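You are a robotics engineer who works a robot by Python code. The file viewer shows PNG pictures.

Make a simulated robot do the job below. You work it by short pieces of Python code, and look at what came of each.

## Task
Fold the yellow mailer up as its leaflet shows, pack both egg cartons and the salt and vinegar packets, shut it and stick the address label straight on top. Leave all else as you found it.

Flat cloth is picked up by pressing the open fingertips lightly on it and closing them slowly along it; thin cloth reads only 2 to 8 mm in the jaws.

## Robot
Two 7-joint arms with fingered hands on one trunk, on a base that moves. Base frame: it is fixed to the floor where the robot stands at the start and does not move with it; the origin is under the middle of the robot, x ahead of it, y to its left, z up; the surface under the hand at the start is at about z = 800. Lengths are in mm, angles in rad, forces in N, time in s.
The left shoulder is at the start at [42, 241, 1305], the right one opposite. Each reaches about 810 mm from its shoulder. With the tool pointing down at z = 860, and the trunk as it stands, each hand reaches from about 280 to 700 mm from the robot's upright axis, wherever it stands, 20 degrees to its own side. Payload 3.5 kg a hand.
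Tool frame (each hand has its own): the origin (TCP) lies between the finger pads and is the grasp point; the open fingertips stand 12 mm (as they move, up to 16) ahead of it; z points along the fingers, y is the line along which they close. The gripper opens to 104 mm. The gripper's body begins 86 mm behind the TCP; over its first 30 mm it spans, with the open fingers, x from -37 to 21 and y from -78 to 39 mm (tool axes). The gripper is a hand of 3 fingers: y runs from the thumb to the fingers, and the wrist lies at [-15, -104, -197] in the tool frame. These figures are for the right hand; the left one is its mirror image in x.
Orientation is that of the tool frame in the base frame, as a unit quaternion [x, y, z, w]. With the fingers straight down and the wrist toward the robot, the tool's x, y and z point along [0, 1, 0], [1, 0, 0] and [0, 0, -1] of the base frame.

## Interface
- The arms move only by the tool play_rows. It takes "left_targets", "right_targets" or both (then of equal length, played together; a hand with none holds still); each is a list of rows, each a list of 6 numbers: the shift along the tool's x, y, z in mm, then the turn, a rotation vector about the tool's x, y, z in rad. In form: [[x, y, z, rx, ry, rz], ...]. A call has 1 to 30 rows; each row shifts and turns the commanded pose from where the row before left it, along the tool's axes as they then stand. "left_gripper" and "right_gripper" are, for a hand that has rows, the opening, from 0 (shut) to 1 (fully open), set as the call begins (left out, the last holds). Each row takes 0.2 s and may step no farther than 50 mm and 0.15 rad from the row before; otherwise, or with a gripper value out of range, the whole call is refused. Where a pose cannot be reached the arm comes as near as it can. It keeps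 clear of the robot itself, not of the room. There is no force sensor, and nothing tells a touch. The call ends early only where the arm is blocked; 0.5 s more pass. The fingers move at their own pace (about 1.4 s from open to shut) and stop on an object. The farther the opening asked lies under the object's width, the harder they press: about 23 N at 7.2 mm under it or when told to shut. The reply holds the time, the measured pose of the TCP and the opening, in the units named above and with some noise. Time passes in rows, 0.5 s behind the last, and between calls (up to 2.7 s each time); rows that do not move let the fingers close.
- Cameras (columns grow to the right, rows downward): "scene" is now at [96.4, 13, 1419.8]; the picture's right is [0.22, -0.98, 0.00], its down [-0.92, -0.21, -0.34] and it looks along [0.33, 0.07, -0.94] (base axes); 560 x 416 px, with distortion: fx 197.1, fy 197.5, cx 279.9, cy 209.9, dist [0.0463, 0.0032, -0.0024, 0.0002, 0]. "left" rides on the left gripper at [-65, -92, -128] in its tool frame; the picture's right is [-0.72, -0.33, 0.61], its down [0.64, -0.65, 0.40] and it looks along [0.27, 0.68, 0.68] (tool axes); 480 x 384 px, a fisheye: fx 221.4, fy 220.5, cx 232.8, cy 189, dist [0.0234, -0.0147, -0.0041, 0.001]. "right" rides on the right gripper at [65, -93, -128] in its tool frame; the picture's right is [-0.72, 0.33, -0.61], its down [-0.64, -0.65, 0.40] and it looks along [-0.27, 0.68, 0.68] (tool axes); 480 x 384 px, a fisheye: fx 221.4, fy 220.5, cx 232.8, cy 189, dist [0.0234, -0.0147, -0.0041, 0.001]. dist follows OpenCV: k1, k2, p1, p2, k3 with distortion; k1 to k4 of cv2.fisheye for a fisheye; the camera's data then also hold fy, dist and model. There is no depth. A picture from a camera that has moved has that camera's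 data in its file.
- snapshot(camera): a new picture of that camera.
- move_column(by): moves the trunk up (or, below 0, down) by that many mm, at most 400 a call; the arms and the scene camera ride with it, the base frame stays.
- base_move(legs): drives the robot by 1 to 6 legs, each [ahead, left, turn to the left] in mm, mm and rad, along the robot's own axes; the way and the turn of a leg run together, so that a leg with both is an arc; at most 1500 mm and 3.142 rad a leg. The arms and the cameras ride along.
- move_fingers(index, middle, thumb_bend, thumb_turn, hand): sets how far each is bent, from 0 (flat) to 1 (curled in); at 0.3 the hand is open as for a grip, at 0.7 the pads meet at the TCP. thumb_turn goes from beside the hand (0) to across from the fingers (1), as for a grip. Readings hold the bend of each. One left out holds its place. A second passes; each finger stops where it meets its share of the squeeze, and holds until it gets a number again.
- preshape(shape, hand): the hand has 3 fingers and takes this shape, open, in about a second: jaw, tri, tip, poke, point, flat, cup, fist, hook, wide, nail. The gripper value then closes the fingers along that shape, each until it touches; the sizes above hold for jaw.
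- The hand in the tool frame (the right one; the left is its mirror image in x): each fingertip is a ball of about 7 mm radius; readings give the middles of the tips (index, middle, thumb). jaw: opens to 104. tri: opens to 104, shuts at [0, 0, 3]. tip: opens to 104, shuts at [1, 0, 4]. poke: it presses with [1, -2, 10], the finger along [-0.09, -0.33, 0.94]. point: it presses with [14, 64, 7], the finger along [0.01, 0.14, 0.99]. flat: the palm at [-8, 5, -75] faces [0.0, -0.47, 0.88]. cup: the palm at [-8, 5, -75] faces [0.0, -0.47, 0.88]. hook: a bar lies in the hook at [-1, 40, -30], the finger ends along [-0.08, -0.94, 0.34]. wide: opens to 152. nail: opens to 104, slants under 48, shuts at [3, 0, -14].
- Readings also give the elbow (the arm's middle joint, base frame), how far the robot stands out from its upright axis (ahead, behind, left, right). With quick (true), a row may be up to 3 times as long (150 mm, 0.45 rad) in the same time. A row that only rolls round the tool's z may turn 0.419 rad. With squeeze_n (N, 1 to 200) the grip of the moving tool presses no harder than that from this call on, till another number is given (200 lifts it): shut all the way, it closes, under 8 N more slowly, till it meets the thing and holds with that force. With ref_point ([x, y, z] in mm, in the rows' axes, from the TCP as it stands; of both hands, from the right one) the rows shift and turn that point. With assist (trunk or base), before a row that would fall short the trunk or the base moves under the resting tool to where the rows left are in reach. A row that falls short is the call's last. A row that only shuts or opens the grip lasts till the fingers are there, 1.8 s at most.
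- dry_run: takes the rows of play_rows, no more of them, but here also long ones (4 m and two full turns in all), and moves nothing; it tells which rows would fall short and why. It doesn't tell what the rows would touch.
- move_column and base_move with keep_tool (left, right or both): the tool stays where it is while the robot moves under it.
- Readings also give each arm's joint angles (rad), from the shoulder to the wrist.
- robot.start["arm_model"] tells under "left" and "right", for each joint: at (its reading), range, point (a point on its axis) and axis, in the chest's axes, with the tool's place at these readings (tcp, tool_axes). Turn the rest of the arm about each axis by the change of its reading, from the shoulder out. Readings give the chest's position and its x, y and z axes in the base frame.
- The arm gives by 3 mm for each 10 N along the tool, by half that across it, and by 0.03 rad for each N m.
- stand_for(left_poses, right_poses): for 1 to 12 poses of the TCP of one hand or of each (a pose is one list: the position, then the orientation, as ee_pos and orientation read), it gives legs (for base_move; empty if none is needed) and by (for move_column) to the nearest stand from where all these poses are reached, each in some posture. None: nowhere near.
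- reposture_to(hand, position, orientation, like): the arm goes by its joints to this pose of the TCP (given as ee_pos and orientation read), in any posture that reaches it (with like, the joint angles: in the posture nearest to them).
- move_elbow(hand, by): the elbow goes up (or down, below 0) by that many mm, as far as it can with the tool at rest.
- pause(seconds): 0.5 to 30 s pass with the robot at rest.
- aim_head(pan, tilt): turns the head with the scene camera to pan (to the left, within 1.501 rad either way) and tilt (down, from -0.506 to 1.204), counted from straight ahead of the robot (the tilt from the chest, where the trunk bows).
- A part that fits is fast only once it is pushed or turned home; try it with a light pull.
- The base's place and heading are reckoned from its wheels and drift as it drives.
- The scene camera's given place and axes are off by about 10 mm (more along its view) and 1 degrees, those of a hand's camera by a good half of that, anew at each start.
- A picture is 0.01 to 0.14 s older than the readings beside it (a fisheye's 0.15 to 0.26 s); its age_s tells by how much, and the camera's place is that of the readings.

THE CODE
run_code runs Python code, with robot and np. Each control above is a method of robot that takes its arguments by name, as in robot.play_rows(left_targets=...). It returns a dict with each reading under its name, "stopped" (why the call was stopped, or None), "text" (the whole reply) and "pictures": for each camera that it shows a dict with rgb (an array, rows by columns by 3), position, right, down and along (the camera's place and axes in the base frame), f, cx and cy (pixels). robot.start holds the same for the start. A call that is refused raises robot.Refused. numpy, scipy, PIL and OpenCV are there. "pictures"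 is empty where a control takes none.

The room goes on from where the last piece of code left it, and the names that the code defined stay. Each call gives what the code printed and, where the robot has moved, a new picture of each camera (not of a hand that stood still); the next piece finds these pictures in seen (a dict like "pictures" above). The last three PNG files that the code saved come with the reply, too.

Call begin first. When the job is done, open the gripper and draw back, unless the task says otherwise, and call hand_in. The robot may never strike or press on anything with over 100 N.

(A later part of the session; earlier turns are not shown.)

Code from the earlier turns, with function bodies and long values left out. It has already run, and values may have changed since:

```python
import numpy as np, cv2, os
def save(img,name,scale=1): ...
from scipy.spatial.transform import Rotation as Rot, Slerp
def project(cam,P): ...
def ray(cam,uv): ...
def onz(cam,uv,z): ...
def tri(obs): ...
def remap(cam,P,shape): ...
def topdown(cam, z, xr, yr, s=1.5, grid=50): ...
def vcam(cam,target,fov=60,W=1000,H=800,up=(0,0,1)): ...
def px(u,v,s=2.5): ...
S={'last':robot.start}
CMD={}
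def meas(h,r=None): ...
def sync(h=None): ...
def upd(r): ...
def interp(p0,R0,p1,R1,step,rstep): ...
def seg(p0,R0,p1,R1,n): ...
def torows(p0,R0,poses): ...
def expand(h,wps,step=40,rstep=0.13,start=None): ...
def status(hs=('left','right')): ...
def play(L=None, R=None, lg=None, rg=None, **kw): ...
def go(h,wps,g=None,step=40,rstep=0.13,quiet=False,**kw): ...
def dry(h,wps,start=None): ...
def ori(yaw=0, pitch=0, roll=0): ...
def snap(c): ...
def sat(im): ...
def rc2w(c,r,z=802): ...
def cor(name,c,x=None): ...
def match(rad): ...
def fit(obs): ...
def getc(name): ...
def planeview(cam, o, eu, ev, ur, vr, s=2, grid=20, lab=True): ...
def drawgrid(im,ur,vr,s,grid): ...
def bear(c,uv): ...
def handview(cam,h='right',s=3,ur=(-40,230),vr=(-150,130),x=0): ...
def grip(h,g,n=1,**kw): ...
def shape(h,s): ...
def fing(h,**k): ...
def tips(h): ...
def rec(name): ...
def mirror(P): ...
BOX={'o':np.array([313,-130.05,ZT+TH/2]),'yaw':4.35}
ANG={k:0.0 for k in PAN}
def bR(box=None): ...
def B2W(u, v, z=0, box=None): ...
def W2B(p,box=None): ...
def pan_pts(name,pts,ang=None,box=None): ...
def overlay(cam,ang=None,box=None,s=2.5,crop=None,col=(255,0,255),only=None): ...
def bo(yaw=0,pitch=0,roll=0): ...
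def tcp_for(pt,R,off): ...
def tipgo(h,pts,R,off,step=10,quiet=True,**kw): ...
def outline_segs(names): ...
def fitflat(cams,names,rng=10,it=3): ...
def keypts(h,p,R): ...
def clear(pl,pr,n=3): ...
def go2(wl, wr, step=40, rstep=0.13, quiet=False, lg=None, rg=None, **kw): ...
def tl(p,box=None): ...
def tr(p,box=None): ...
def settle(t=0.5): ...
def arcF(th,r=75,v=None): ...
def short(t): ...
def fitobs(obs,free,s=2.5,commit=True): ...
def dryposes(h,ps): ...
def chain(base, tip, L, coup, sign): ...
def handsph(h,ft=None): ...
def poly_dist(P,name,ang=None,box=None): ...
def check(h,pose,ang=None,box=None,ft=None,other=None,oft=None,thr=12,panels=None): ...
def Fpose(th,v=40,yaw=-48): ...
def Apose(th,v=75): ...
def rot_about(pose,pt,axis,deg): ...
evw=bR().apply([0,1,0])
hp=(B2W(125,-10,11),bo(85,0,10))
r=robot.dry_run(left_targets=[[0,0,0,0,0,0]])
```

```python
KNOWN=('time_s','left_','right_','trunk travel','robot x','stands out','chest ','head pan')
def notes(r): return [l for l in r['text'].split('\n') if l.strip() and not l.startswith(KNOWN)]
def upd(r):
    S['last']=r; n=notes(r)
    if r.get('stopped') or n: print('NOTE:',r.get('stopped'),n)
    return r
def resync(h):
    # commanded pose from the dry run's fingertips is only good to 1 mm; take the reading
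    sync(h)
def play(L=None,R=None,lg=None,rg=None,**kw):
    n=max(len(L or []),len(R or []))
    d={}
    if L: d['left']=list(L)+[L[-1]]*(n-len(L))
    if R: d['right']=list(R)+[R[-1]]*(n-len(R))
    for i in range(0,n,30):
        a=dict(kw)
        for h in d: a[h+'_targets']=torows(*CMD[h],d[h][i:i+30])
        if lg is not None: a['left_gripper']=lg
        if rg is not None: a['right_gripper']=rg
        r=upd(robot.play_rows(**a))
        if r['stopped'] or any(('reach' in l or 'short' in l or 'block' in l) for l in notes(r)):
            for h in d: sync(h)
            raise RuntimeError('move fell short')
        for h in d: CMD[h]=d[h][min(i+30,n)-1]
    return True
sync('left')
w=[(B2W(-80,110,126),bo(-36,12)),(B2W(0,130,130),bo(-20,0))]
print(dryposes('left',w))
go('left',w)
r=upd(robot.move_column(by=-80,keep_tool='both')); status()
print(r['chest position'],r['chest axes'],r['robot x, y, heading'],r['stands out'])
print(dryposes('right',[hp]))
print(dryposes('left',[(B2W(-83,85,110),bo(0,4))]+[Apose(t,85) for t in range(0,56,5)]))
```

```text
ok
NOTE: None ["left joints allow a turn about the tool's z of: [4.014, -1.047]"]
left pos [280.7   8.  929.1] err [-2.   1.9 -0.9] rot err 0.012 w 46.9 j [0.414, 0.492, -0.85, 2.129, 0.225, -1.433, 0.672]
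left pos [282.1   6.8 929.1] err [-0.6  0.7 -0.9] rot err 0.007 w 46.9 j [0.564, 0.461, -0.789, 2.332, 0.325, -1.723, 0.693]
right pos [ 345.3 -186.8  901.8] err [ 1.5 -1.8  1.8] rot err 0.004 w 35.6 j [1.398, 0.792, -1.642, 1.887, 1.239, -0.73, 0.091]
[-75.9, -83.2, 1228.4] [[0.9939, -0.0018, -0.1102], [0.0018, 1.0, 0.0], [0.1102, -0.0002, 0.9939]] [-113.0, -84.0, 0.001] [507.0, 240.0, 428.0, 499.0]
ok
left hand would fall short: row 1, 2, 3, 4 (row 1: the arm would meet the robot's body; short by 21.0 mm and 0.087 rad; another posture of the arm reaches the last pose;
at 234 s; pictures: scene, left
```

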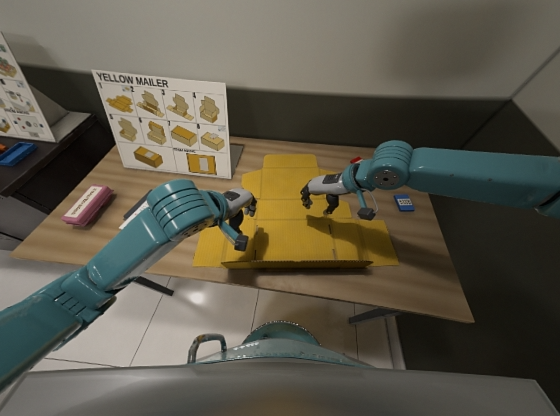

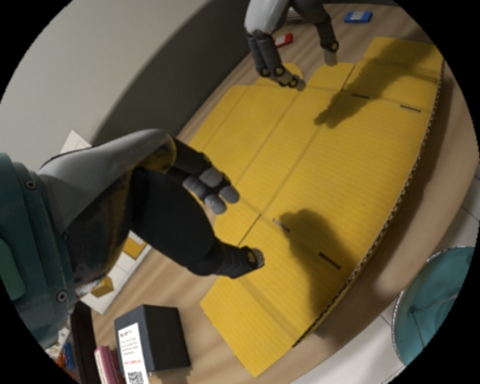

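```python
def notes(r): return [l for l in r['text'].split('\n') if l.strip() and not l.startswith(KNOWN) and 'joints allow' not in l]
def Apose(th,v=90,p0=-12,yw=-8):
    t=np.radians(th); du,dz=-83-79,64-2.8
    u=79+du*np.cos(t)+dz*np.sin(t); z=2.8-du*np.sin(t)+dz*np.cos(t)
    return (B2W(u,v,z),bo(yw,p0-0.5*th))
for p0,yw in [(-8,-5),(-12,-8),(-16,-8)]:
    a=Apose(0,90,p0,yw); print(p0,yw,dryposes('left',[(a[0]+[8,0,40],a[1])]+[Apose(t,90,p0,yw) for t in range(0,56,5)]))
```

```text
-8 -5 ok
-12 -8 ok
-16 -8 ok
at 234 s; pictures: scene
```

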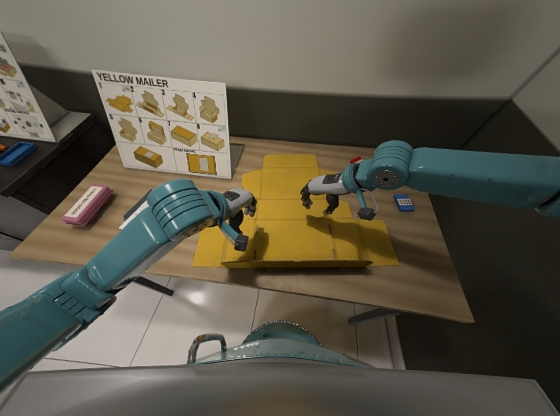

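```python
def Apose(th,v=90,p0=-8,yw=-3):
    t=np.radians(th); du,dz=-83-79,64-2.8
    u=79+du*np.cos(t)+dz*np.sin(t); z=2.8-du*np.sin(t)+dz*np.cos(t)
    return (B2W(u,v,z),bo(yw,p0-0.7*th))
a=Apose(0); print(dryposes('left',[(a[0]+[8,0,40],a[1])]+[Apose(t) for t in range(0,56,5)]))
hp=(B2W(125,5,11.5),bo(85,0,10))
go('right',[(hp[0]+[0,0,50],hp[1]),(hp[0]+[0,0,12],hp[1],15),(*hp,4)])
go('left',[(a[0]+[8,0,45],a[1]),(*a,12)])
grip('left',0,squeeze_n=14); status(['left'])
play(L=[Apose(t) for t in range(3,31,3)]); status()
settle()
save(getc('right')['rgb'],'b.png',2)
```

```text
ok
right pos [ 411.2 -116.2  815.5] err [1.7 0.9 4. ] rot err 0.005 w 36.2 j [1.232, 0.166, -1.449, 0.723, 1.936, -1.077, -1.145]
left pos [198.4 -34.8 863.6] err [-1.9  0.3 -0.4] rot err 0.004 w 46.9 j [0.817, 0.429, -1.417, 2.299, 0.279, -1.874, 1.485]
left pos [198.6 -34.6 863.9] err [-1.7  0.5 -0.1] rot err 0.002 w 0.0 j [0.817, 0.431, -1.417, 2.3, 0.278, -1.874, 1.485]
left pos [251.8 -32.1 936.6] err [-0.8  2.2 -0.2] rot err 0.009 w 0.2 j [1.169, 0.396, -1.23, 1.991, 1.042, -1.84, 1.384]
right pos [ 412.4 -116.8  818.6] err [2.9 0.3 7.1] rot err 0.007 w 35.6 j [1.241, 0.18, -1.449, 0.752, 1.934, -1.072, -1.127]
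at 244 s; pictures: scene, right, left, b.png
```

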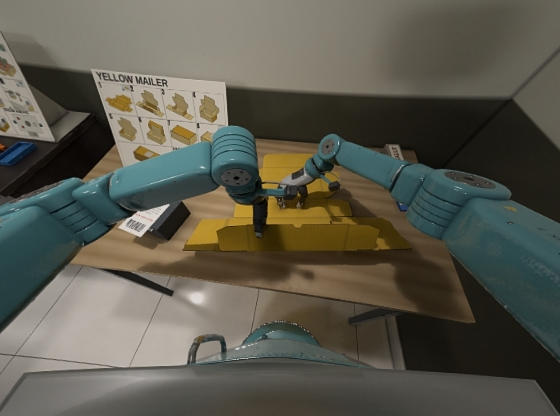

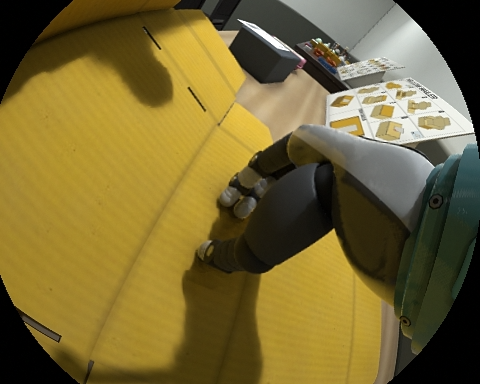

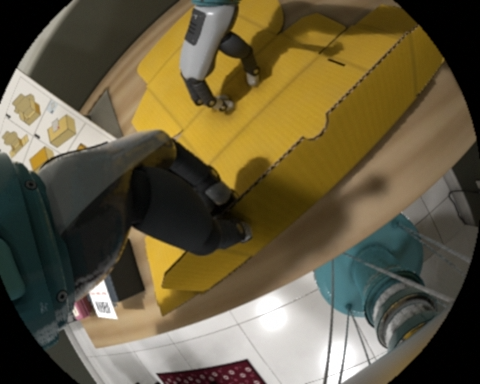

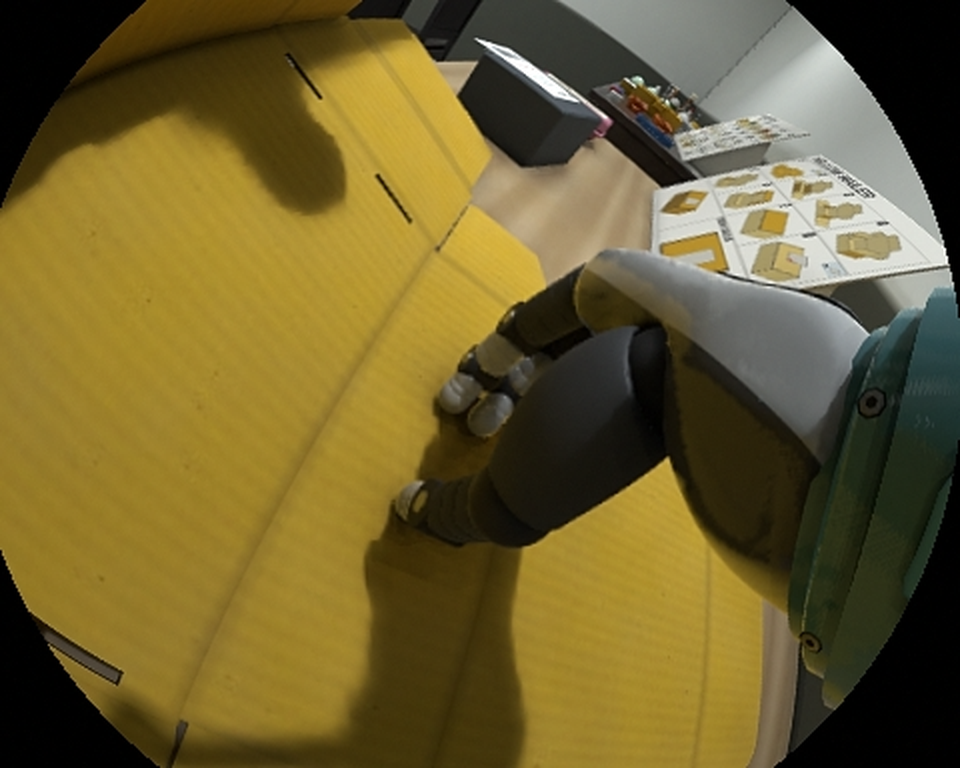

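```python
go('right',[(hp[0]-[0,0,2],hp[1])],quiet=True)
play(L=[Apose(t) for t in range(32,57,3)]); status()
settle(); c1=getc('right'); c2=getc('left')
play(L=[Apose(t) for t in range(52,23,-4)]); status()
# let the lid come up while the floor goes back down
go('right',[(hp[0]+[0,0,15],hp[1],6),(B2W(110,-60,90),bo(70)),(B2W(20,-200,190),bo(40))],quiet=True)
play(L=[Apose(t) for t in range(20,-1,-4)]); status()
settle()
cl,cr,cs=getc('left'),getc('right'),getc('scene')
ANG['B']=25
save(np.hstack([c1['rgb'],c2['rgb']]),'a.png',2);save(overlay(cr),'b.png');save(overlay(cs,s=4,crop=(150,110,450,320)),'c.png')
```

```text
left pos [319.2 -31.1 970.5] err [-3.2  2.2 -0.8] rot err 0.008 w 0.1 j [1.412, 0.264, -1.304, 1.37, 1.435, -1.801, 1.045]
right pos [ 412.2 -116.5  817.3] err [2.7 0.6 7.8] rot err 0.013 w 36.1 j [1.236, 0.176, -1.443, 0.742, 1.936, -1.072, -1.14]
left pos [238.3 -33.5 925.3] err [-0.9  1.   0.7] rot err 0.010 w 0.2 j [1.319, 0.445, -1.466, 2.089, 1.051, -1.686, 1.553]
right pos [ 411.3 -116.5  817.9] err [1.8 0.6 8.4] rot err 0.011 w 36.1 j [1.236, 0.178, -1.445, 0.745, 1.934, -1.072, -1.138]
left pos [199.4 -33.1 864.3] err [-0.9  2.   0.3] rot err 0.010 w 0.1 j [1.175, 0.426, -1.737, 2.3, 0.492, -1.752, 1.812]
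right pos [ 309.1 -324.8  991.3] err [ 1.6 -1.2  1.3] rot err 0.004 w 36.2 j [1.562, 1.312, -1.566, 2.232, 1.312, -0.869, 0.276]
at 254 s; pictures: scene, right, left, a.png, b.png, c.png
```

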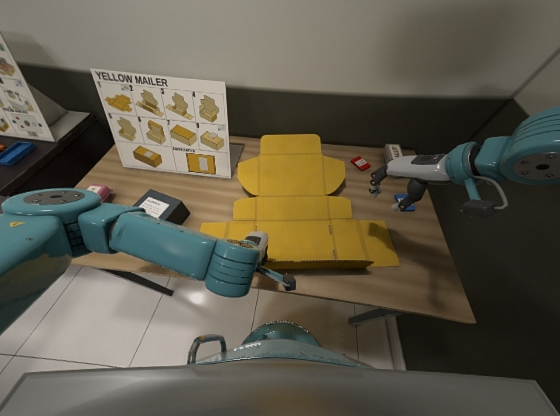

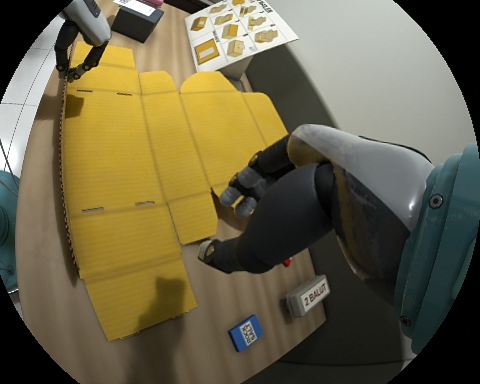

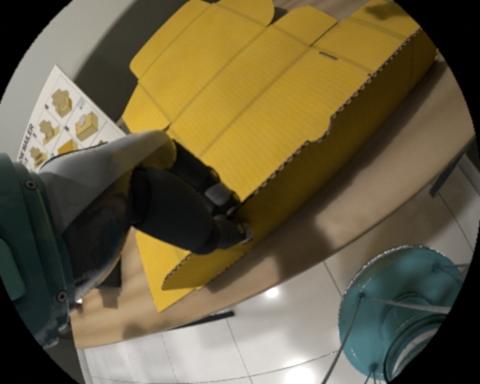

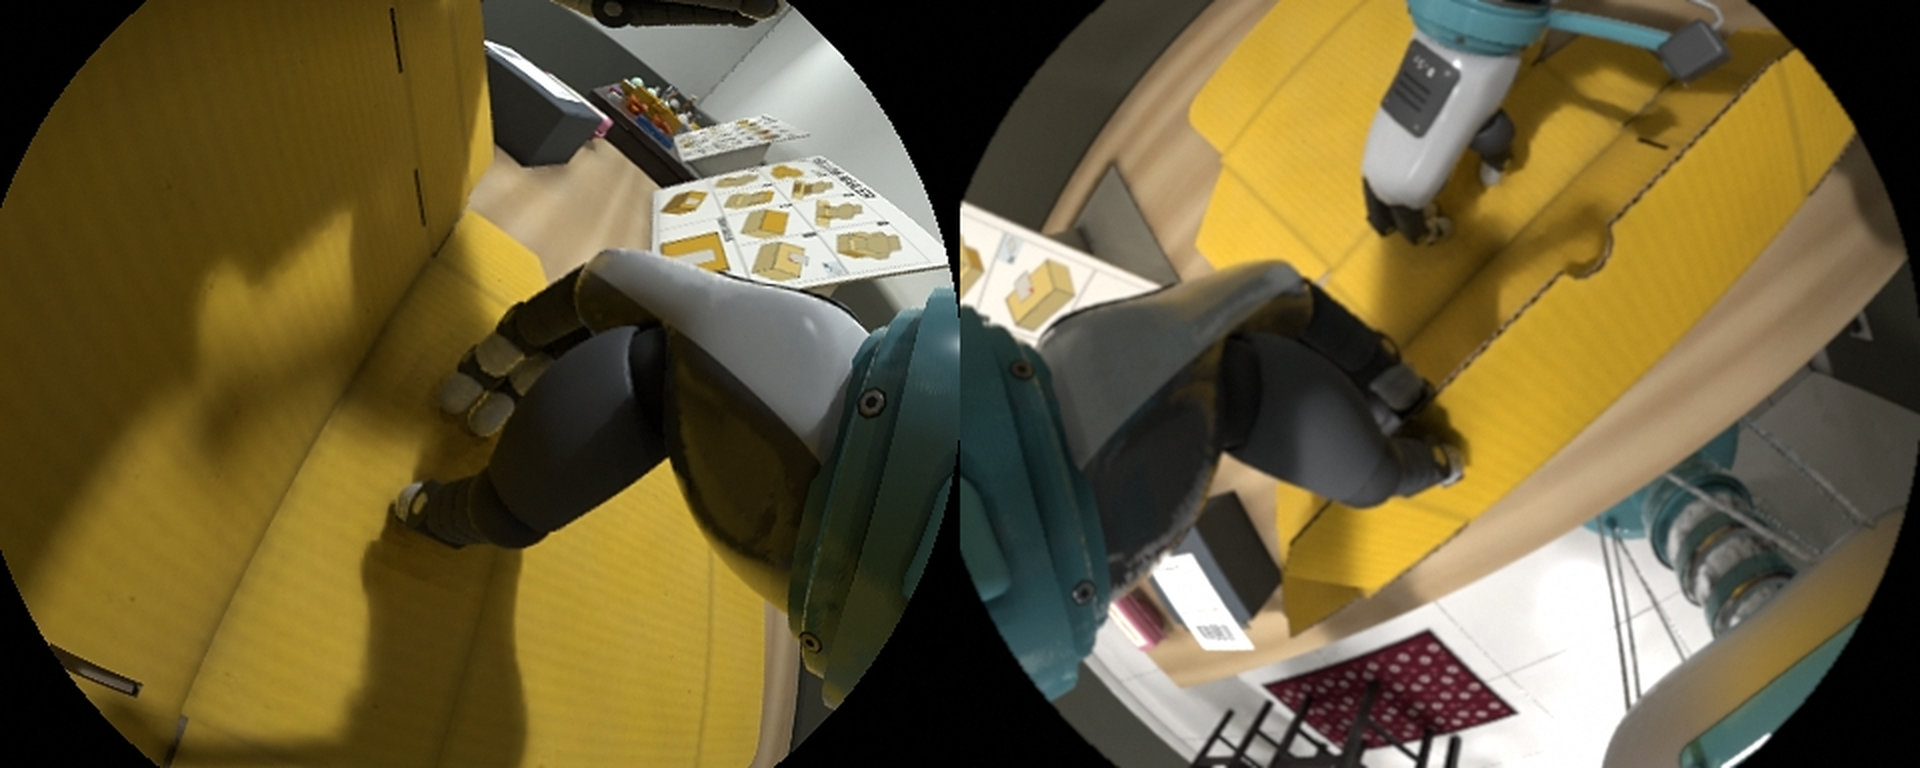

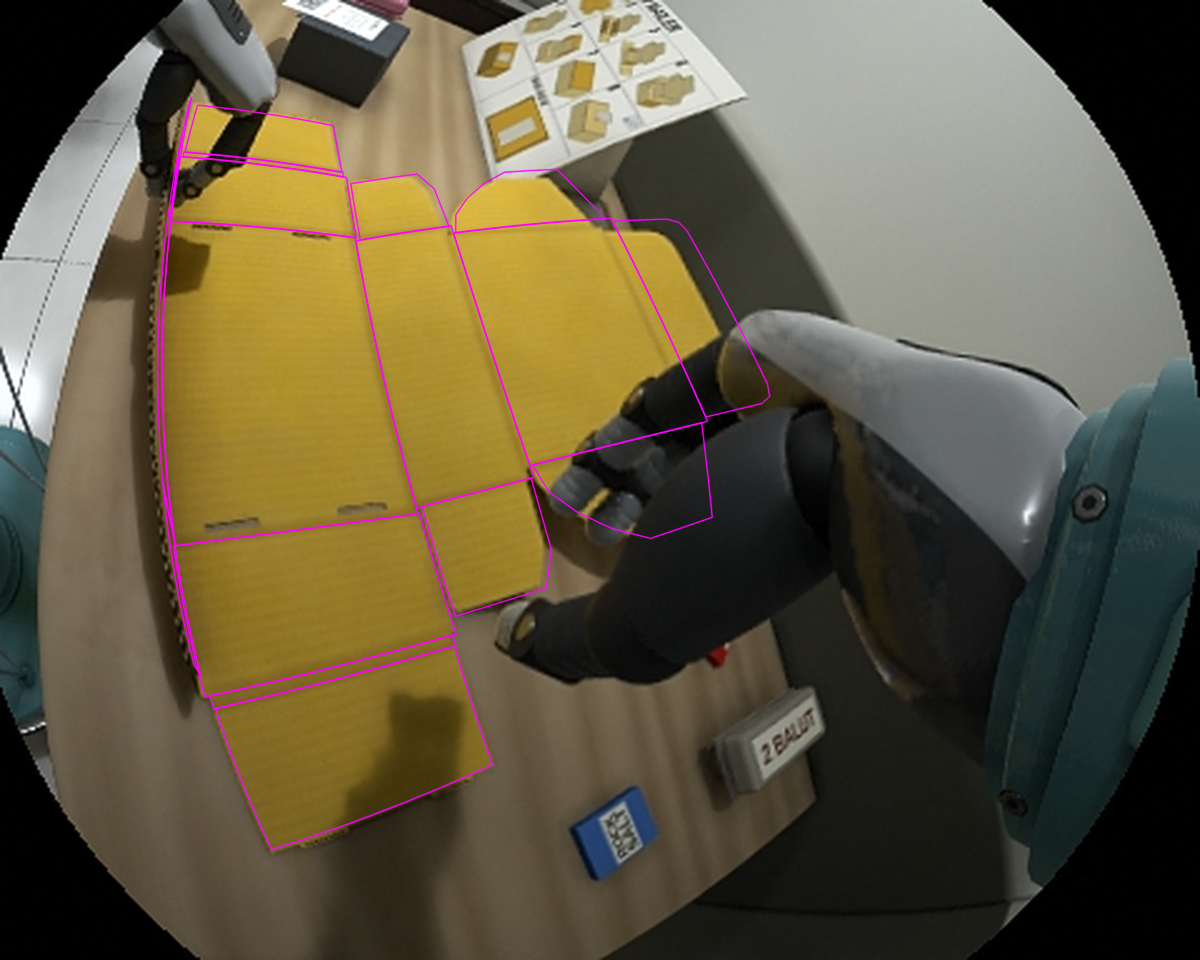

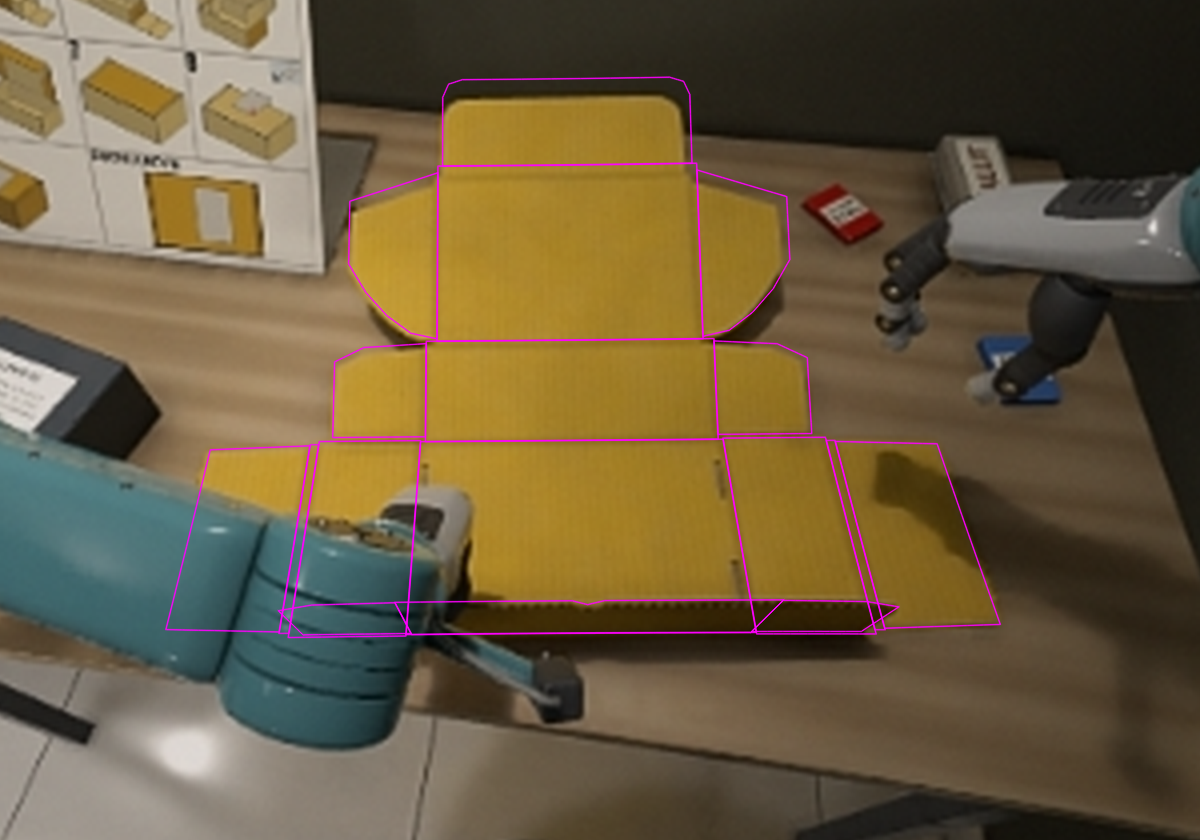

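```python
grip('left',0.55)
a=Apose(0)
go('left',[(a[0]+[5,0,45],a[1],15),(B2W(0,60,110),bo(-45))],quiet=True)
settle(); save(getc('scene')['rgb'][110:320,150:450],'a.png',3)
RL=bo(-70,0,6); hpL=(B2W(20,-25,11.5),RL)
print(dryposes('left',[hpL]))
go('left',[(hpL[0]+[0,0,75],RL),(hpL[0]+[0,0,12],RL,12),(*hpL,4)])
shape('right','hook'); fing('right',thumb_turn=1.0,thumb_bend=0.05); settle(2)
print(S['last']['right_fingertips'],S['last']['right_bend'])
cl,cr,cs=getc('left'),getc('right'),getc('scene')
fitflat([cl,cr,cs],['IL','IR'])
ANG['B']=21;ANG['lid']=-2
save(overlay(cr),'b.png');save(overlay(cs,s=4,crop=(150,110,450,320)),'c.png')
```

```text
ok
left pos [ 301.1 -149.5  815.9] err [-3.8 -0.9  4.4] rot err 0.014 w 60.1 j [1.328, 0.255, -1.864, 1.662, 0.745, -0.684, 0.552]
[[7.5, 34.3, -16.4], [-10.2, 36.3, -10.5], [2.6, -76.6, -6.6]] [0.59, 0.53, 0.01, 0.95]
Traceback (most recent call last):
  File "code57", line 12, in <module>
    fitflat([cl,cr,cs],['IL','IR'])
    ~~~~~~~^^^^^^^^^^^^^^^^^^^^^^^^
  File "code29", line 36, in fitflat
    s=least_squares(lambda x:np.r_[A@x-b,x[3]*1.0],np.zeros(4),loss='soft_l1',f_scale=0.5,x_scale=[1,1,.005,1])
  File "code29", line 36, in <lambda>
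    s=least_squares(lambda x:np.r_[A@x-b,x[3]*1.0],np.zeros(4),loss='soft_l1',f_scale=0.5,x_scale=[1,1,.005,1])
                                   ~^~
ValueError: matmul: Input operand 1 has a mismatch in its core dimension 0, with gufunc signature (n?,k),(k,m?)->(n?,m?) (size 4 is different from 0)
at 268 s; pictures: scene, right, left, a.png
```

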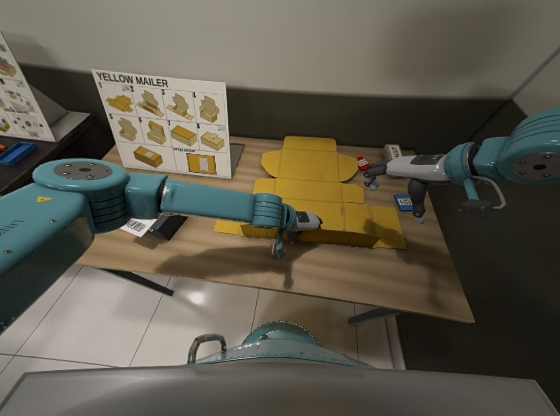

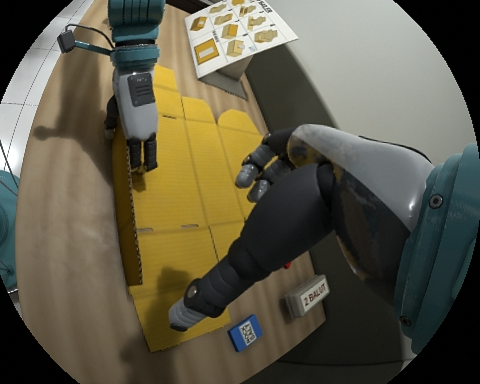

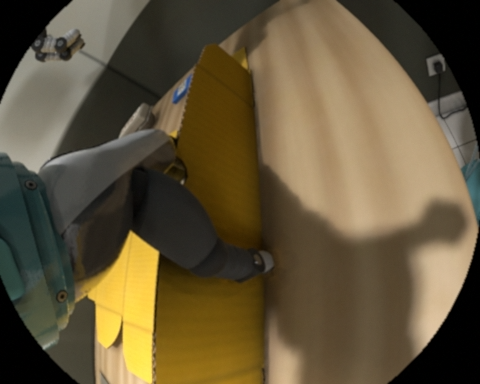

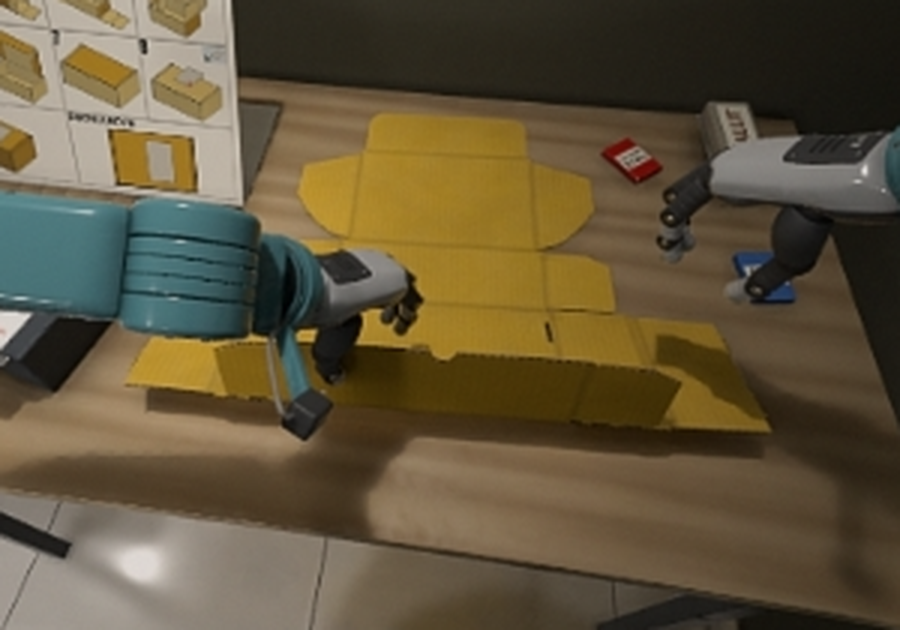

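```python
save(cr['rgb'],'a.png',2.5);save(cl['rgb'],'b.png',2.5);save(cs['rgb'][110:320,150:450],'c.png',4)
print(tips('left'),S['last']['left_fingertips'])
```

```text
[[ 308.7 -182.9  810.6]
 [ 325.9 -180.3  811.5]
 [ 284.5 -117.6  811.5]] [[-5.8, 32.6, 4.3], [11.2, 36.3, 5.0], [-4.9, -37.0, 2.8]]
at 268 s; pictures: a.png, b.png, c.png
```

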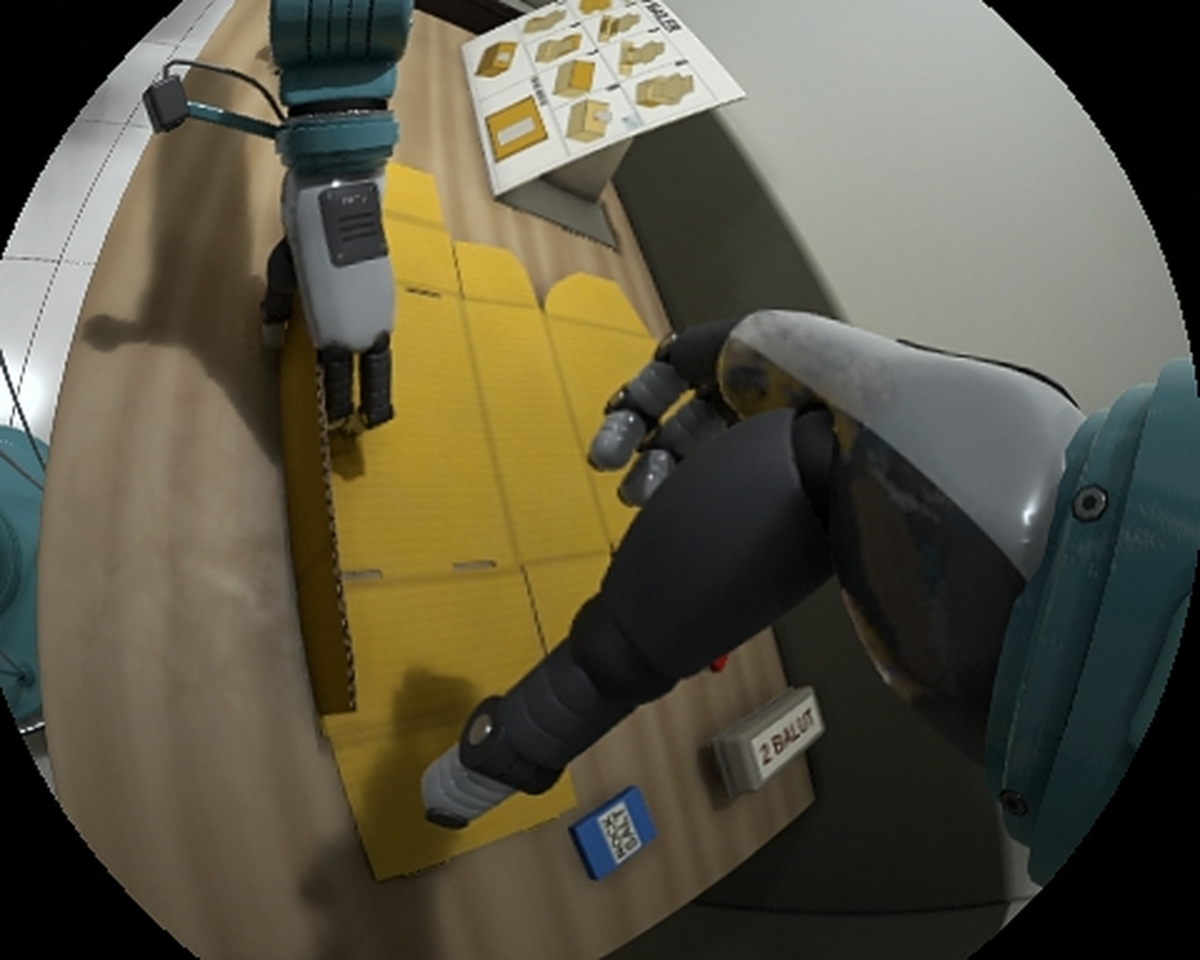

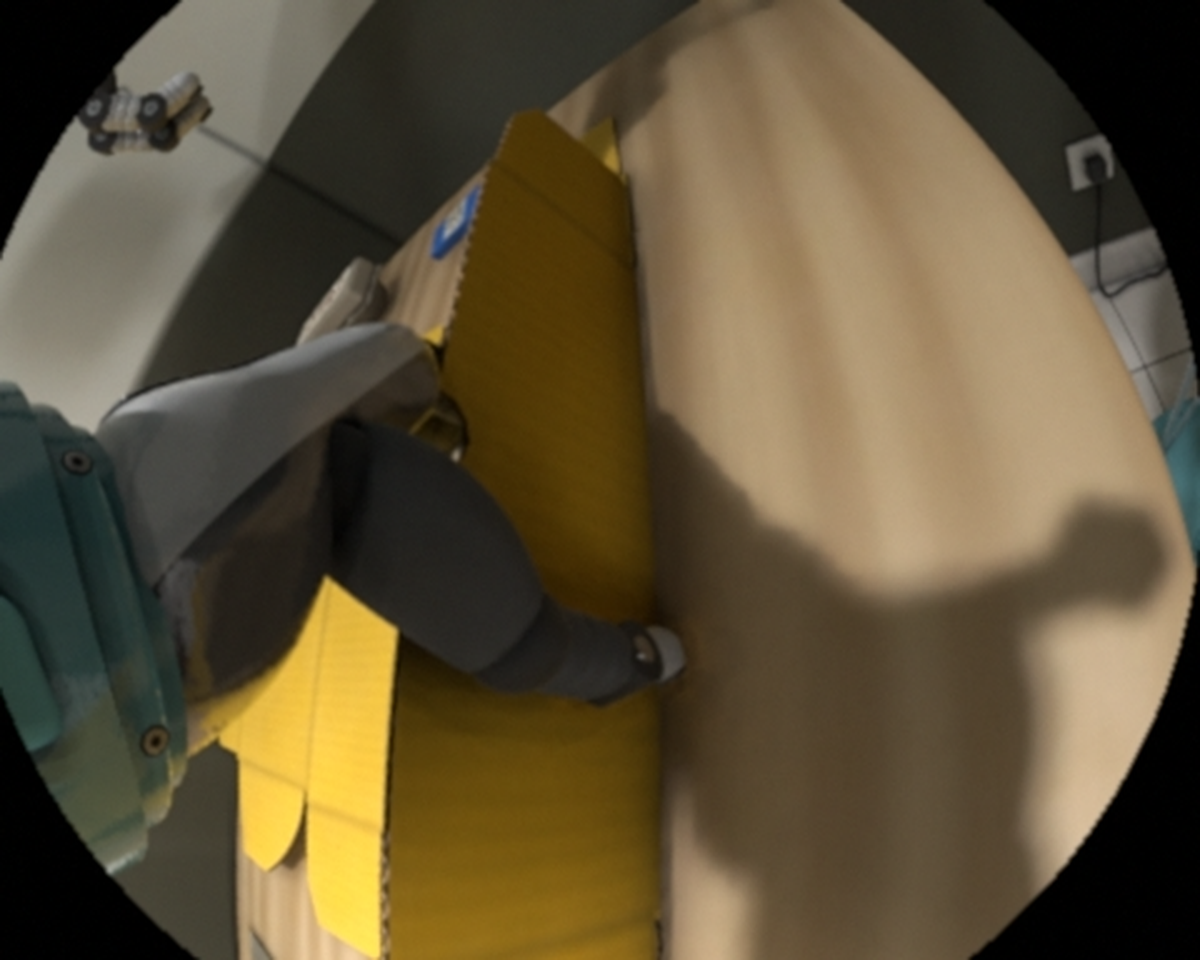

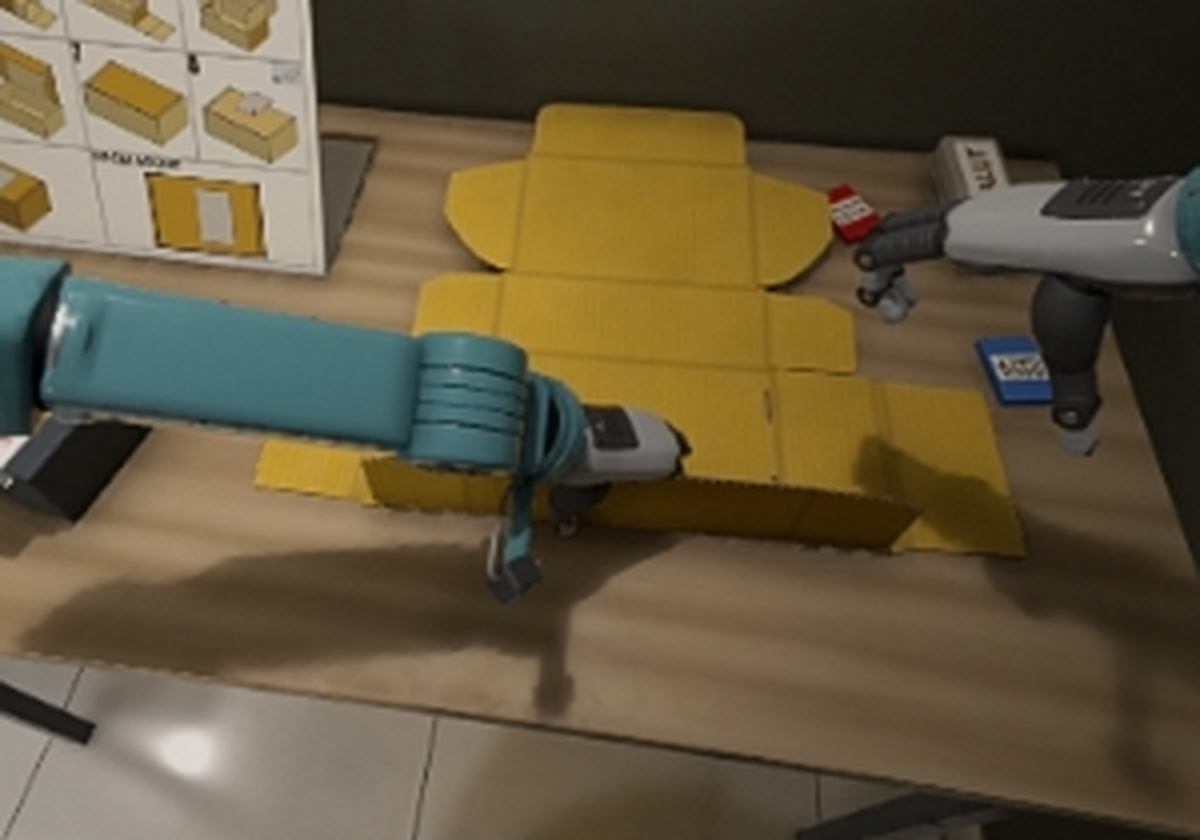

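```python
BOX.update({'o':np.array([380.,-172,801.4]),'yaw':-5.5})
fitobs([(cr,'IR',(-73,-294),(378,879)),(cr,'IR',(73,-294),(577,808)),(cr,'base',(42,-116.5),(475,565)),(cr,'base',(42,116.5),(424,292)),(cr,'IL',(73,294),(433,174)),
        (cs,'IR',(-73,-294),(1026+600,554+440),4),(cs,'IL',(-73,294),(255+600,485+440),4)],['x','y','yaw'])
fitobs([(cr,'eFR',(-146,-196),(356,712)),(cl,'eFR',(-146,-196),(538,112)),(cs,'eFR',(-146,-196),(920+600,510+440),4)],['F'])
fitobs([(cs,'dL',(285,186),(452+600,172+440),4),(cs,'lid',(316,-111),(748+600,168+440),4),(cr,'dL',(285,186),(615,280))],['B'])
save(overlay(cr),'b.png');save(overlay(cs,s=4,crop=(150,110,450,320)),'c.png')
print([W2B(t) for t in tips('left')])
```

```text
{'x': 366.0, 'y': -169.4, 'yaw': -5.1} res [0.2 1.8 0.4 1.2 1.1 0.3 0.5]
{'F': 90.7} res [0.9 3.9 1.7]
{'B': 4.9} res [0.1 0.5 1.8]
[array([-55.9, -18.6,  10.6]), array([-39. , -14.4,  11.5]), array([-85.8,  44.3,  11.5])]
at 268 s; pictures: b.png, c.png
```

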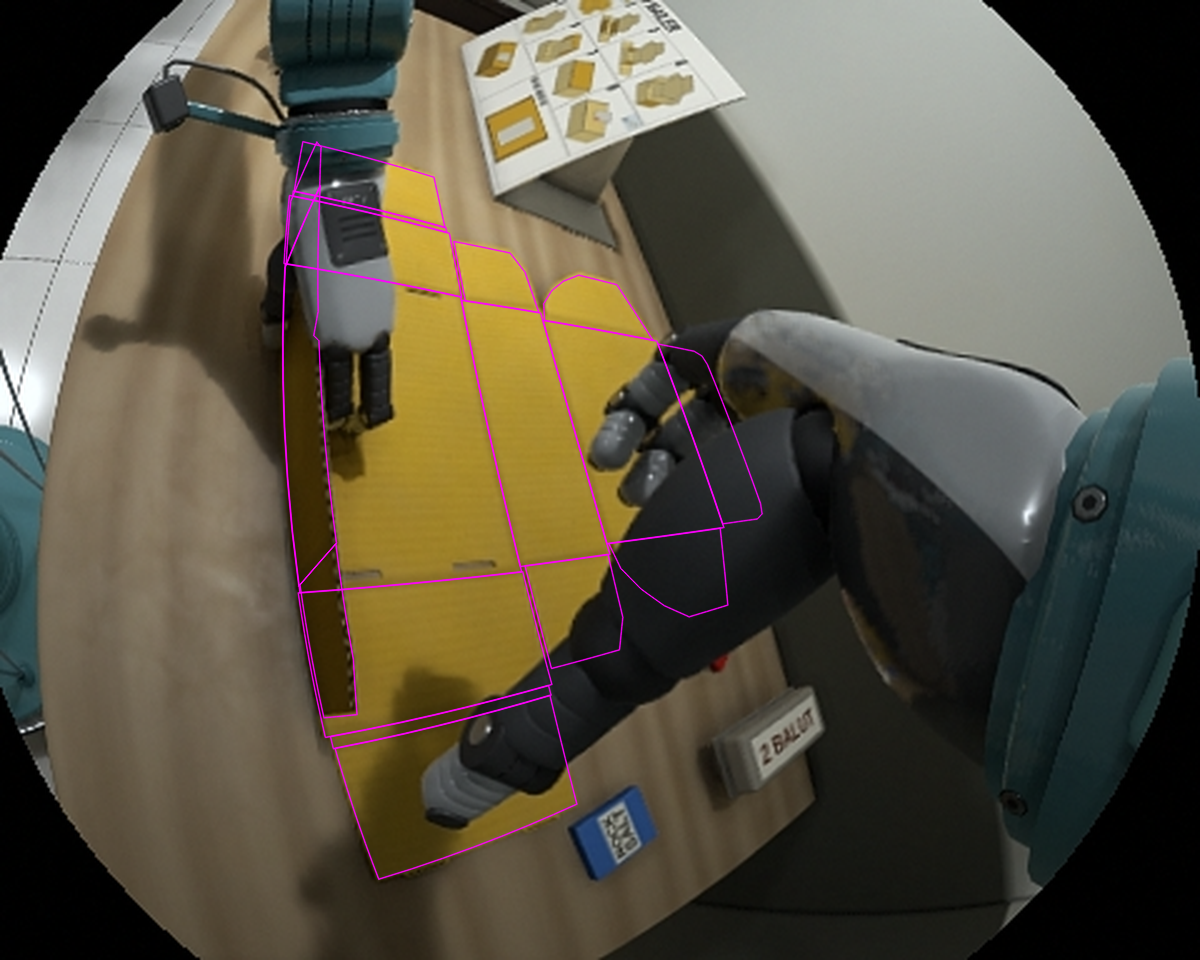

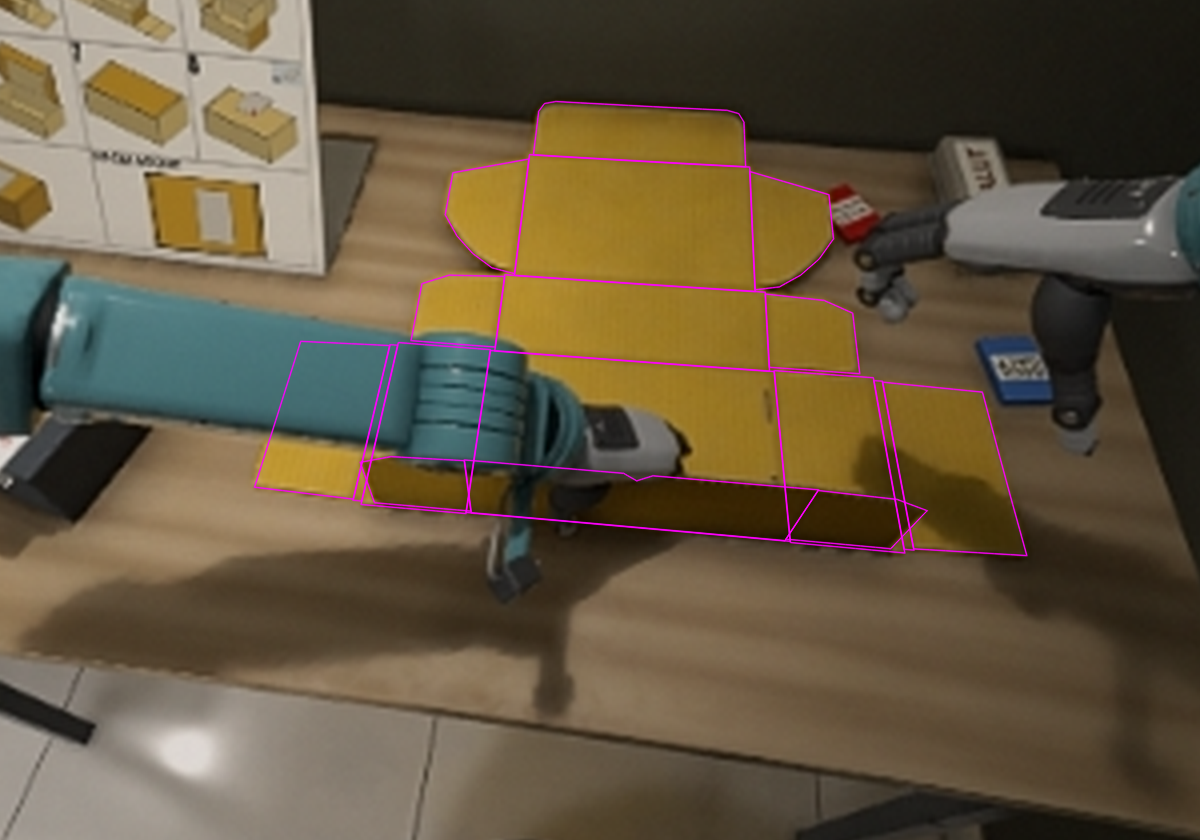

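```python
ANG['F']=89
sync('left'); p0,R0=CMD['left']; print(W2B(p0))
w=[(B2W(-70,15,20),bo(-62,0,3)),(B2W(-78,20,22),bo(-35,0,0)),(B2W(-82,25,22),bo(0,0,0))]
for q in expand('left',w,rstep=0.25): print(check('left',q,panels=['F','base'],thr=6))
print(dryposes('left',w))
```

```text
[-65.4  13.1  15.1]
{'th1-F': 1.8, 'th3-F': 3.7, 'idx1-F': 5.0, 'idx3-base': 5.4, 'mid3-base': 5.6}
{}
{}
{}
{}
{}
ok
at 268 s; pictures: scene
```

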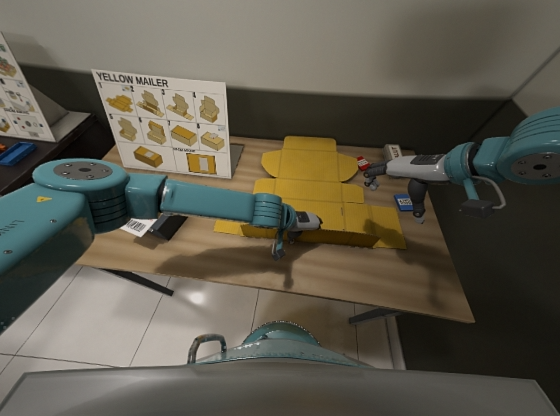

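```python
CMD['left']=hpL
go('left',w,step=8,rstep=0.1)
grip('left',0,squeeze_n=16); status(['left'])
go('left',[(B2W(-95,30,19),bo(0),5)])
settle(); cs=getc('scene'); save(cs['rgb'][110:320,150:450],'c.png',4)
```

```text
left pos [ 286.1 -135.2  820.9] err [-0.4  2.  -1.1] rot err 0.012 w 57.8 j [1.021, 0.131, -1.621, 1.763, 0.264, -1.569, 1.569]
left pos [ 285.1 -136.4  820.4] err [-1.4  0.8 -1.6] rot err 0.011 w 2.3 j [1.023, 0.129, -1.62, 1.763, 0.264, -1.569, 1.567]
left pos [ 272.5 -131.2  819.1] err [-1.5 -0.2  0.1] rot err 0.007 w 2.3 j [1.002, 0.148, -1.634, 1.808, 0.241, -1.592, 1.587]
at 276 s; pictures: scene, left, c.png
```

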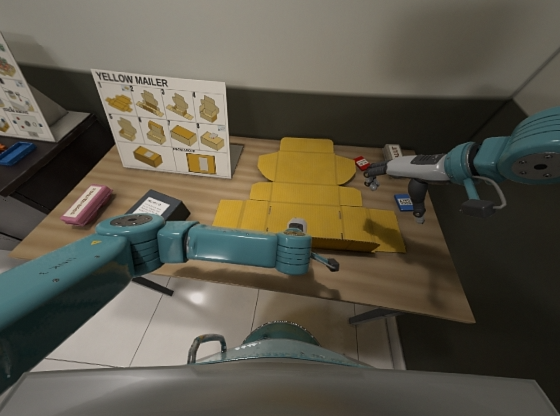

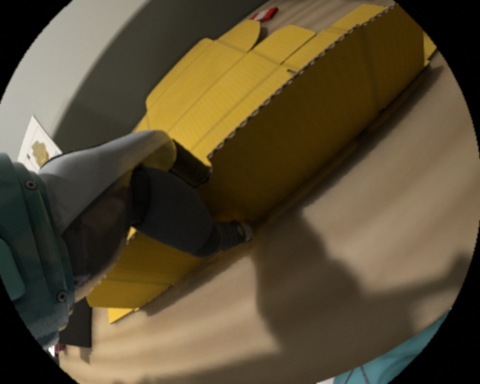

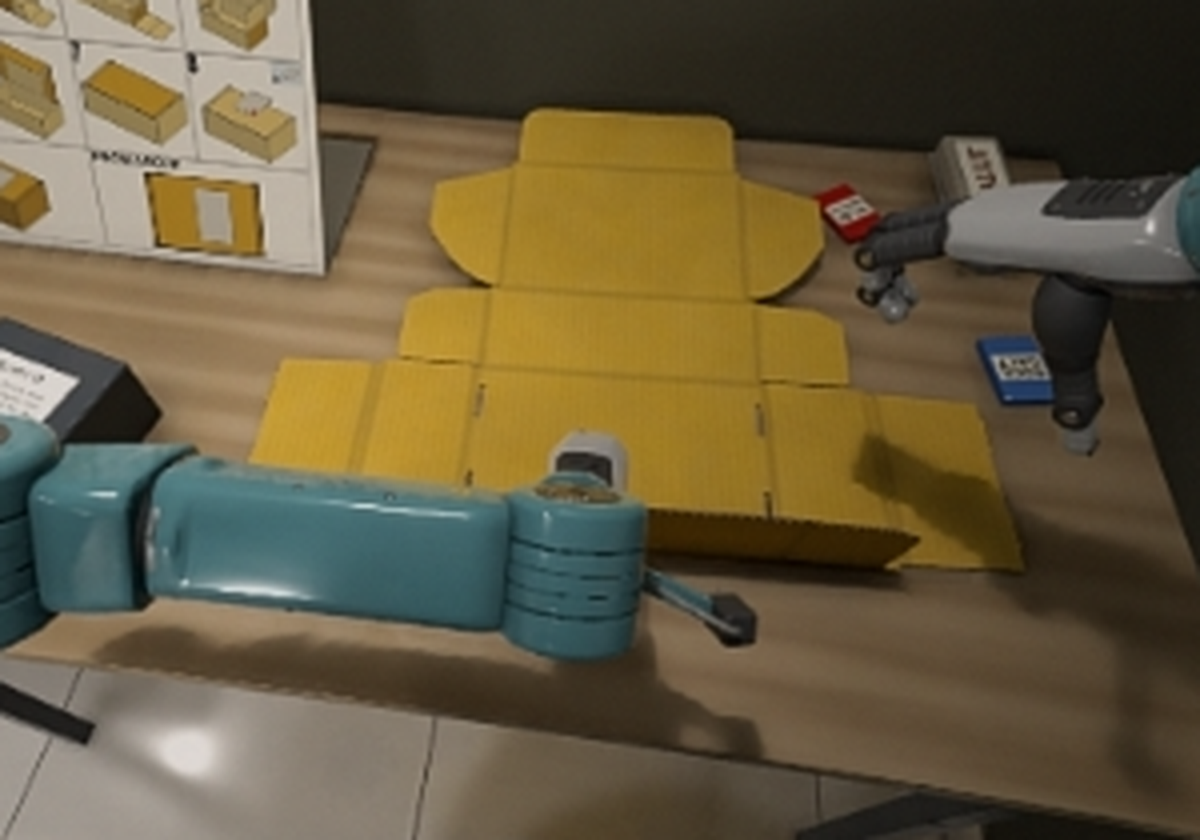

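```python
NB={'o':np.array([315.,-122,801.4]),'yaw':-1.5}
w=[(B2W(-82,25,18,NB),ori(NB['yaw']+0.5))]
print(dryposes('left',w))
go('left',w,step=8,rstep=0.02)
BOX.update(NB); settle()
cl,cr,cs=getc('left'),getc('right'),getc('scene')
ANG['B']=18
save(overlay(cr),'b.png');save(overlay(cs,s=4,crop=(150,110,450,320)),'c.png')
```

```text
ok
left pos [232.7 -94.8 818. ] err [-1.   0.1  0. ] rot err 0.007 w 2.6 j [0.949, 0.239, -1.679, 1.995, 0.171, -1.724, 1.695]
at 278 s; pictures: scene, left, b.png, c.png
```

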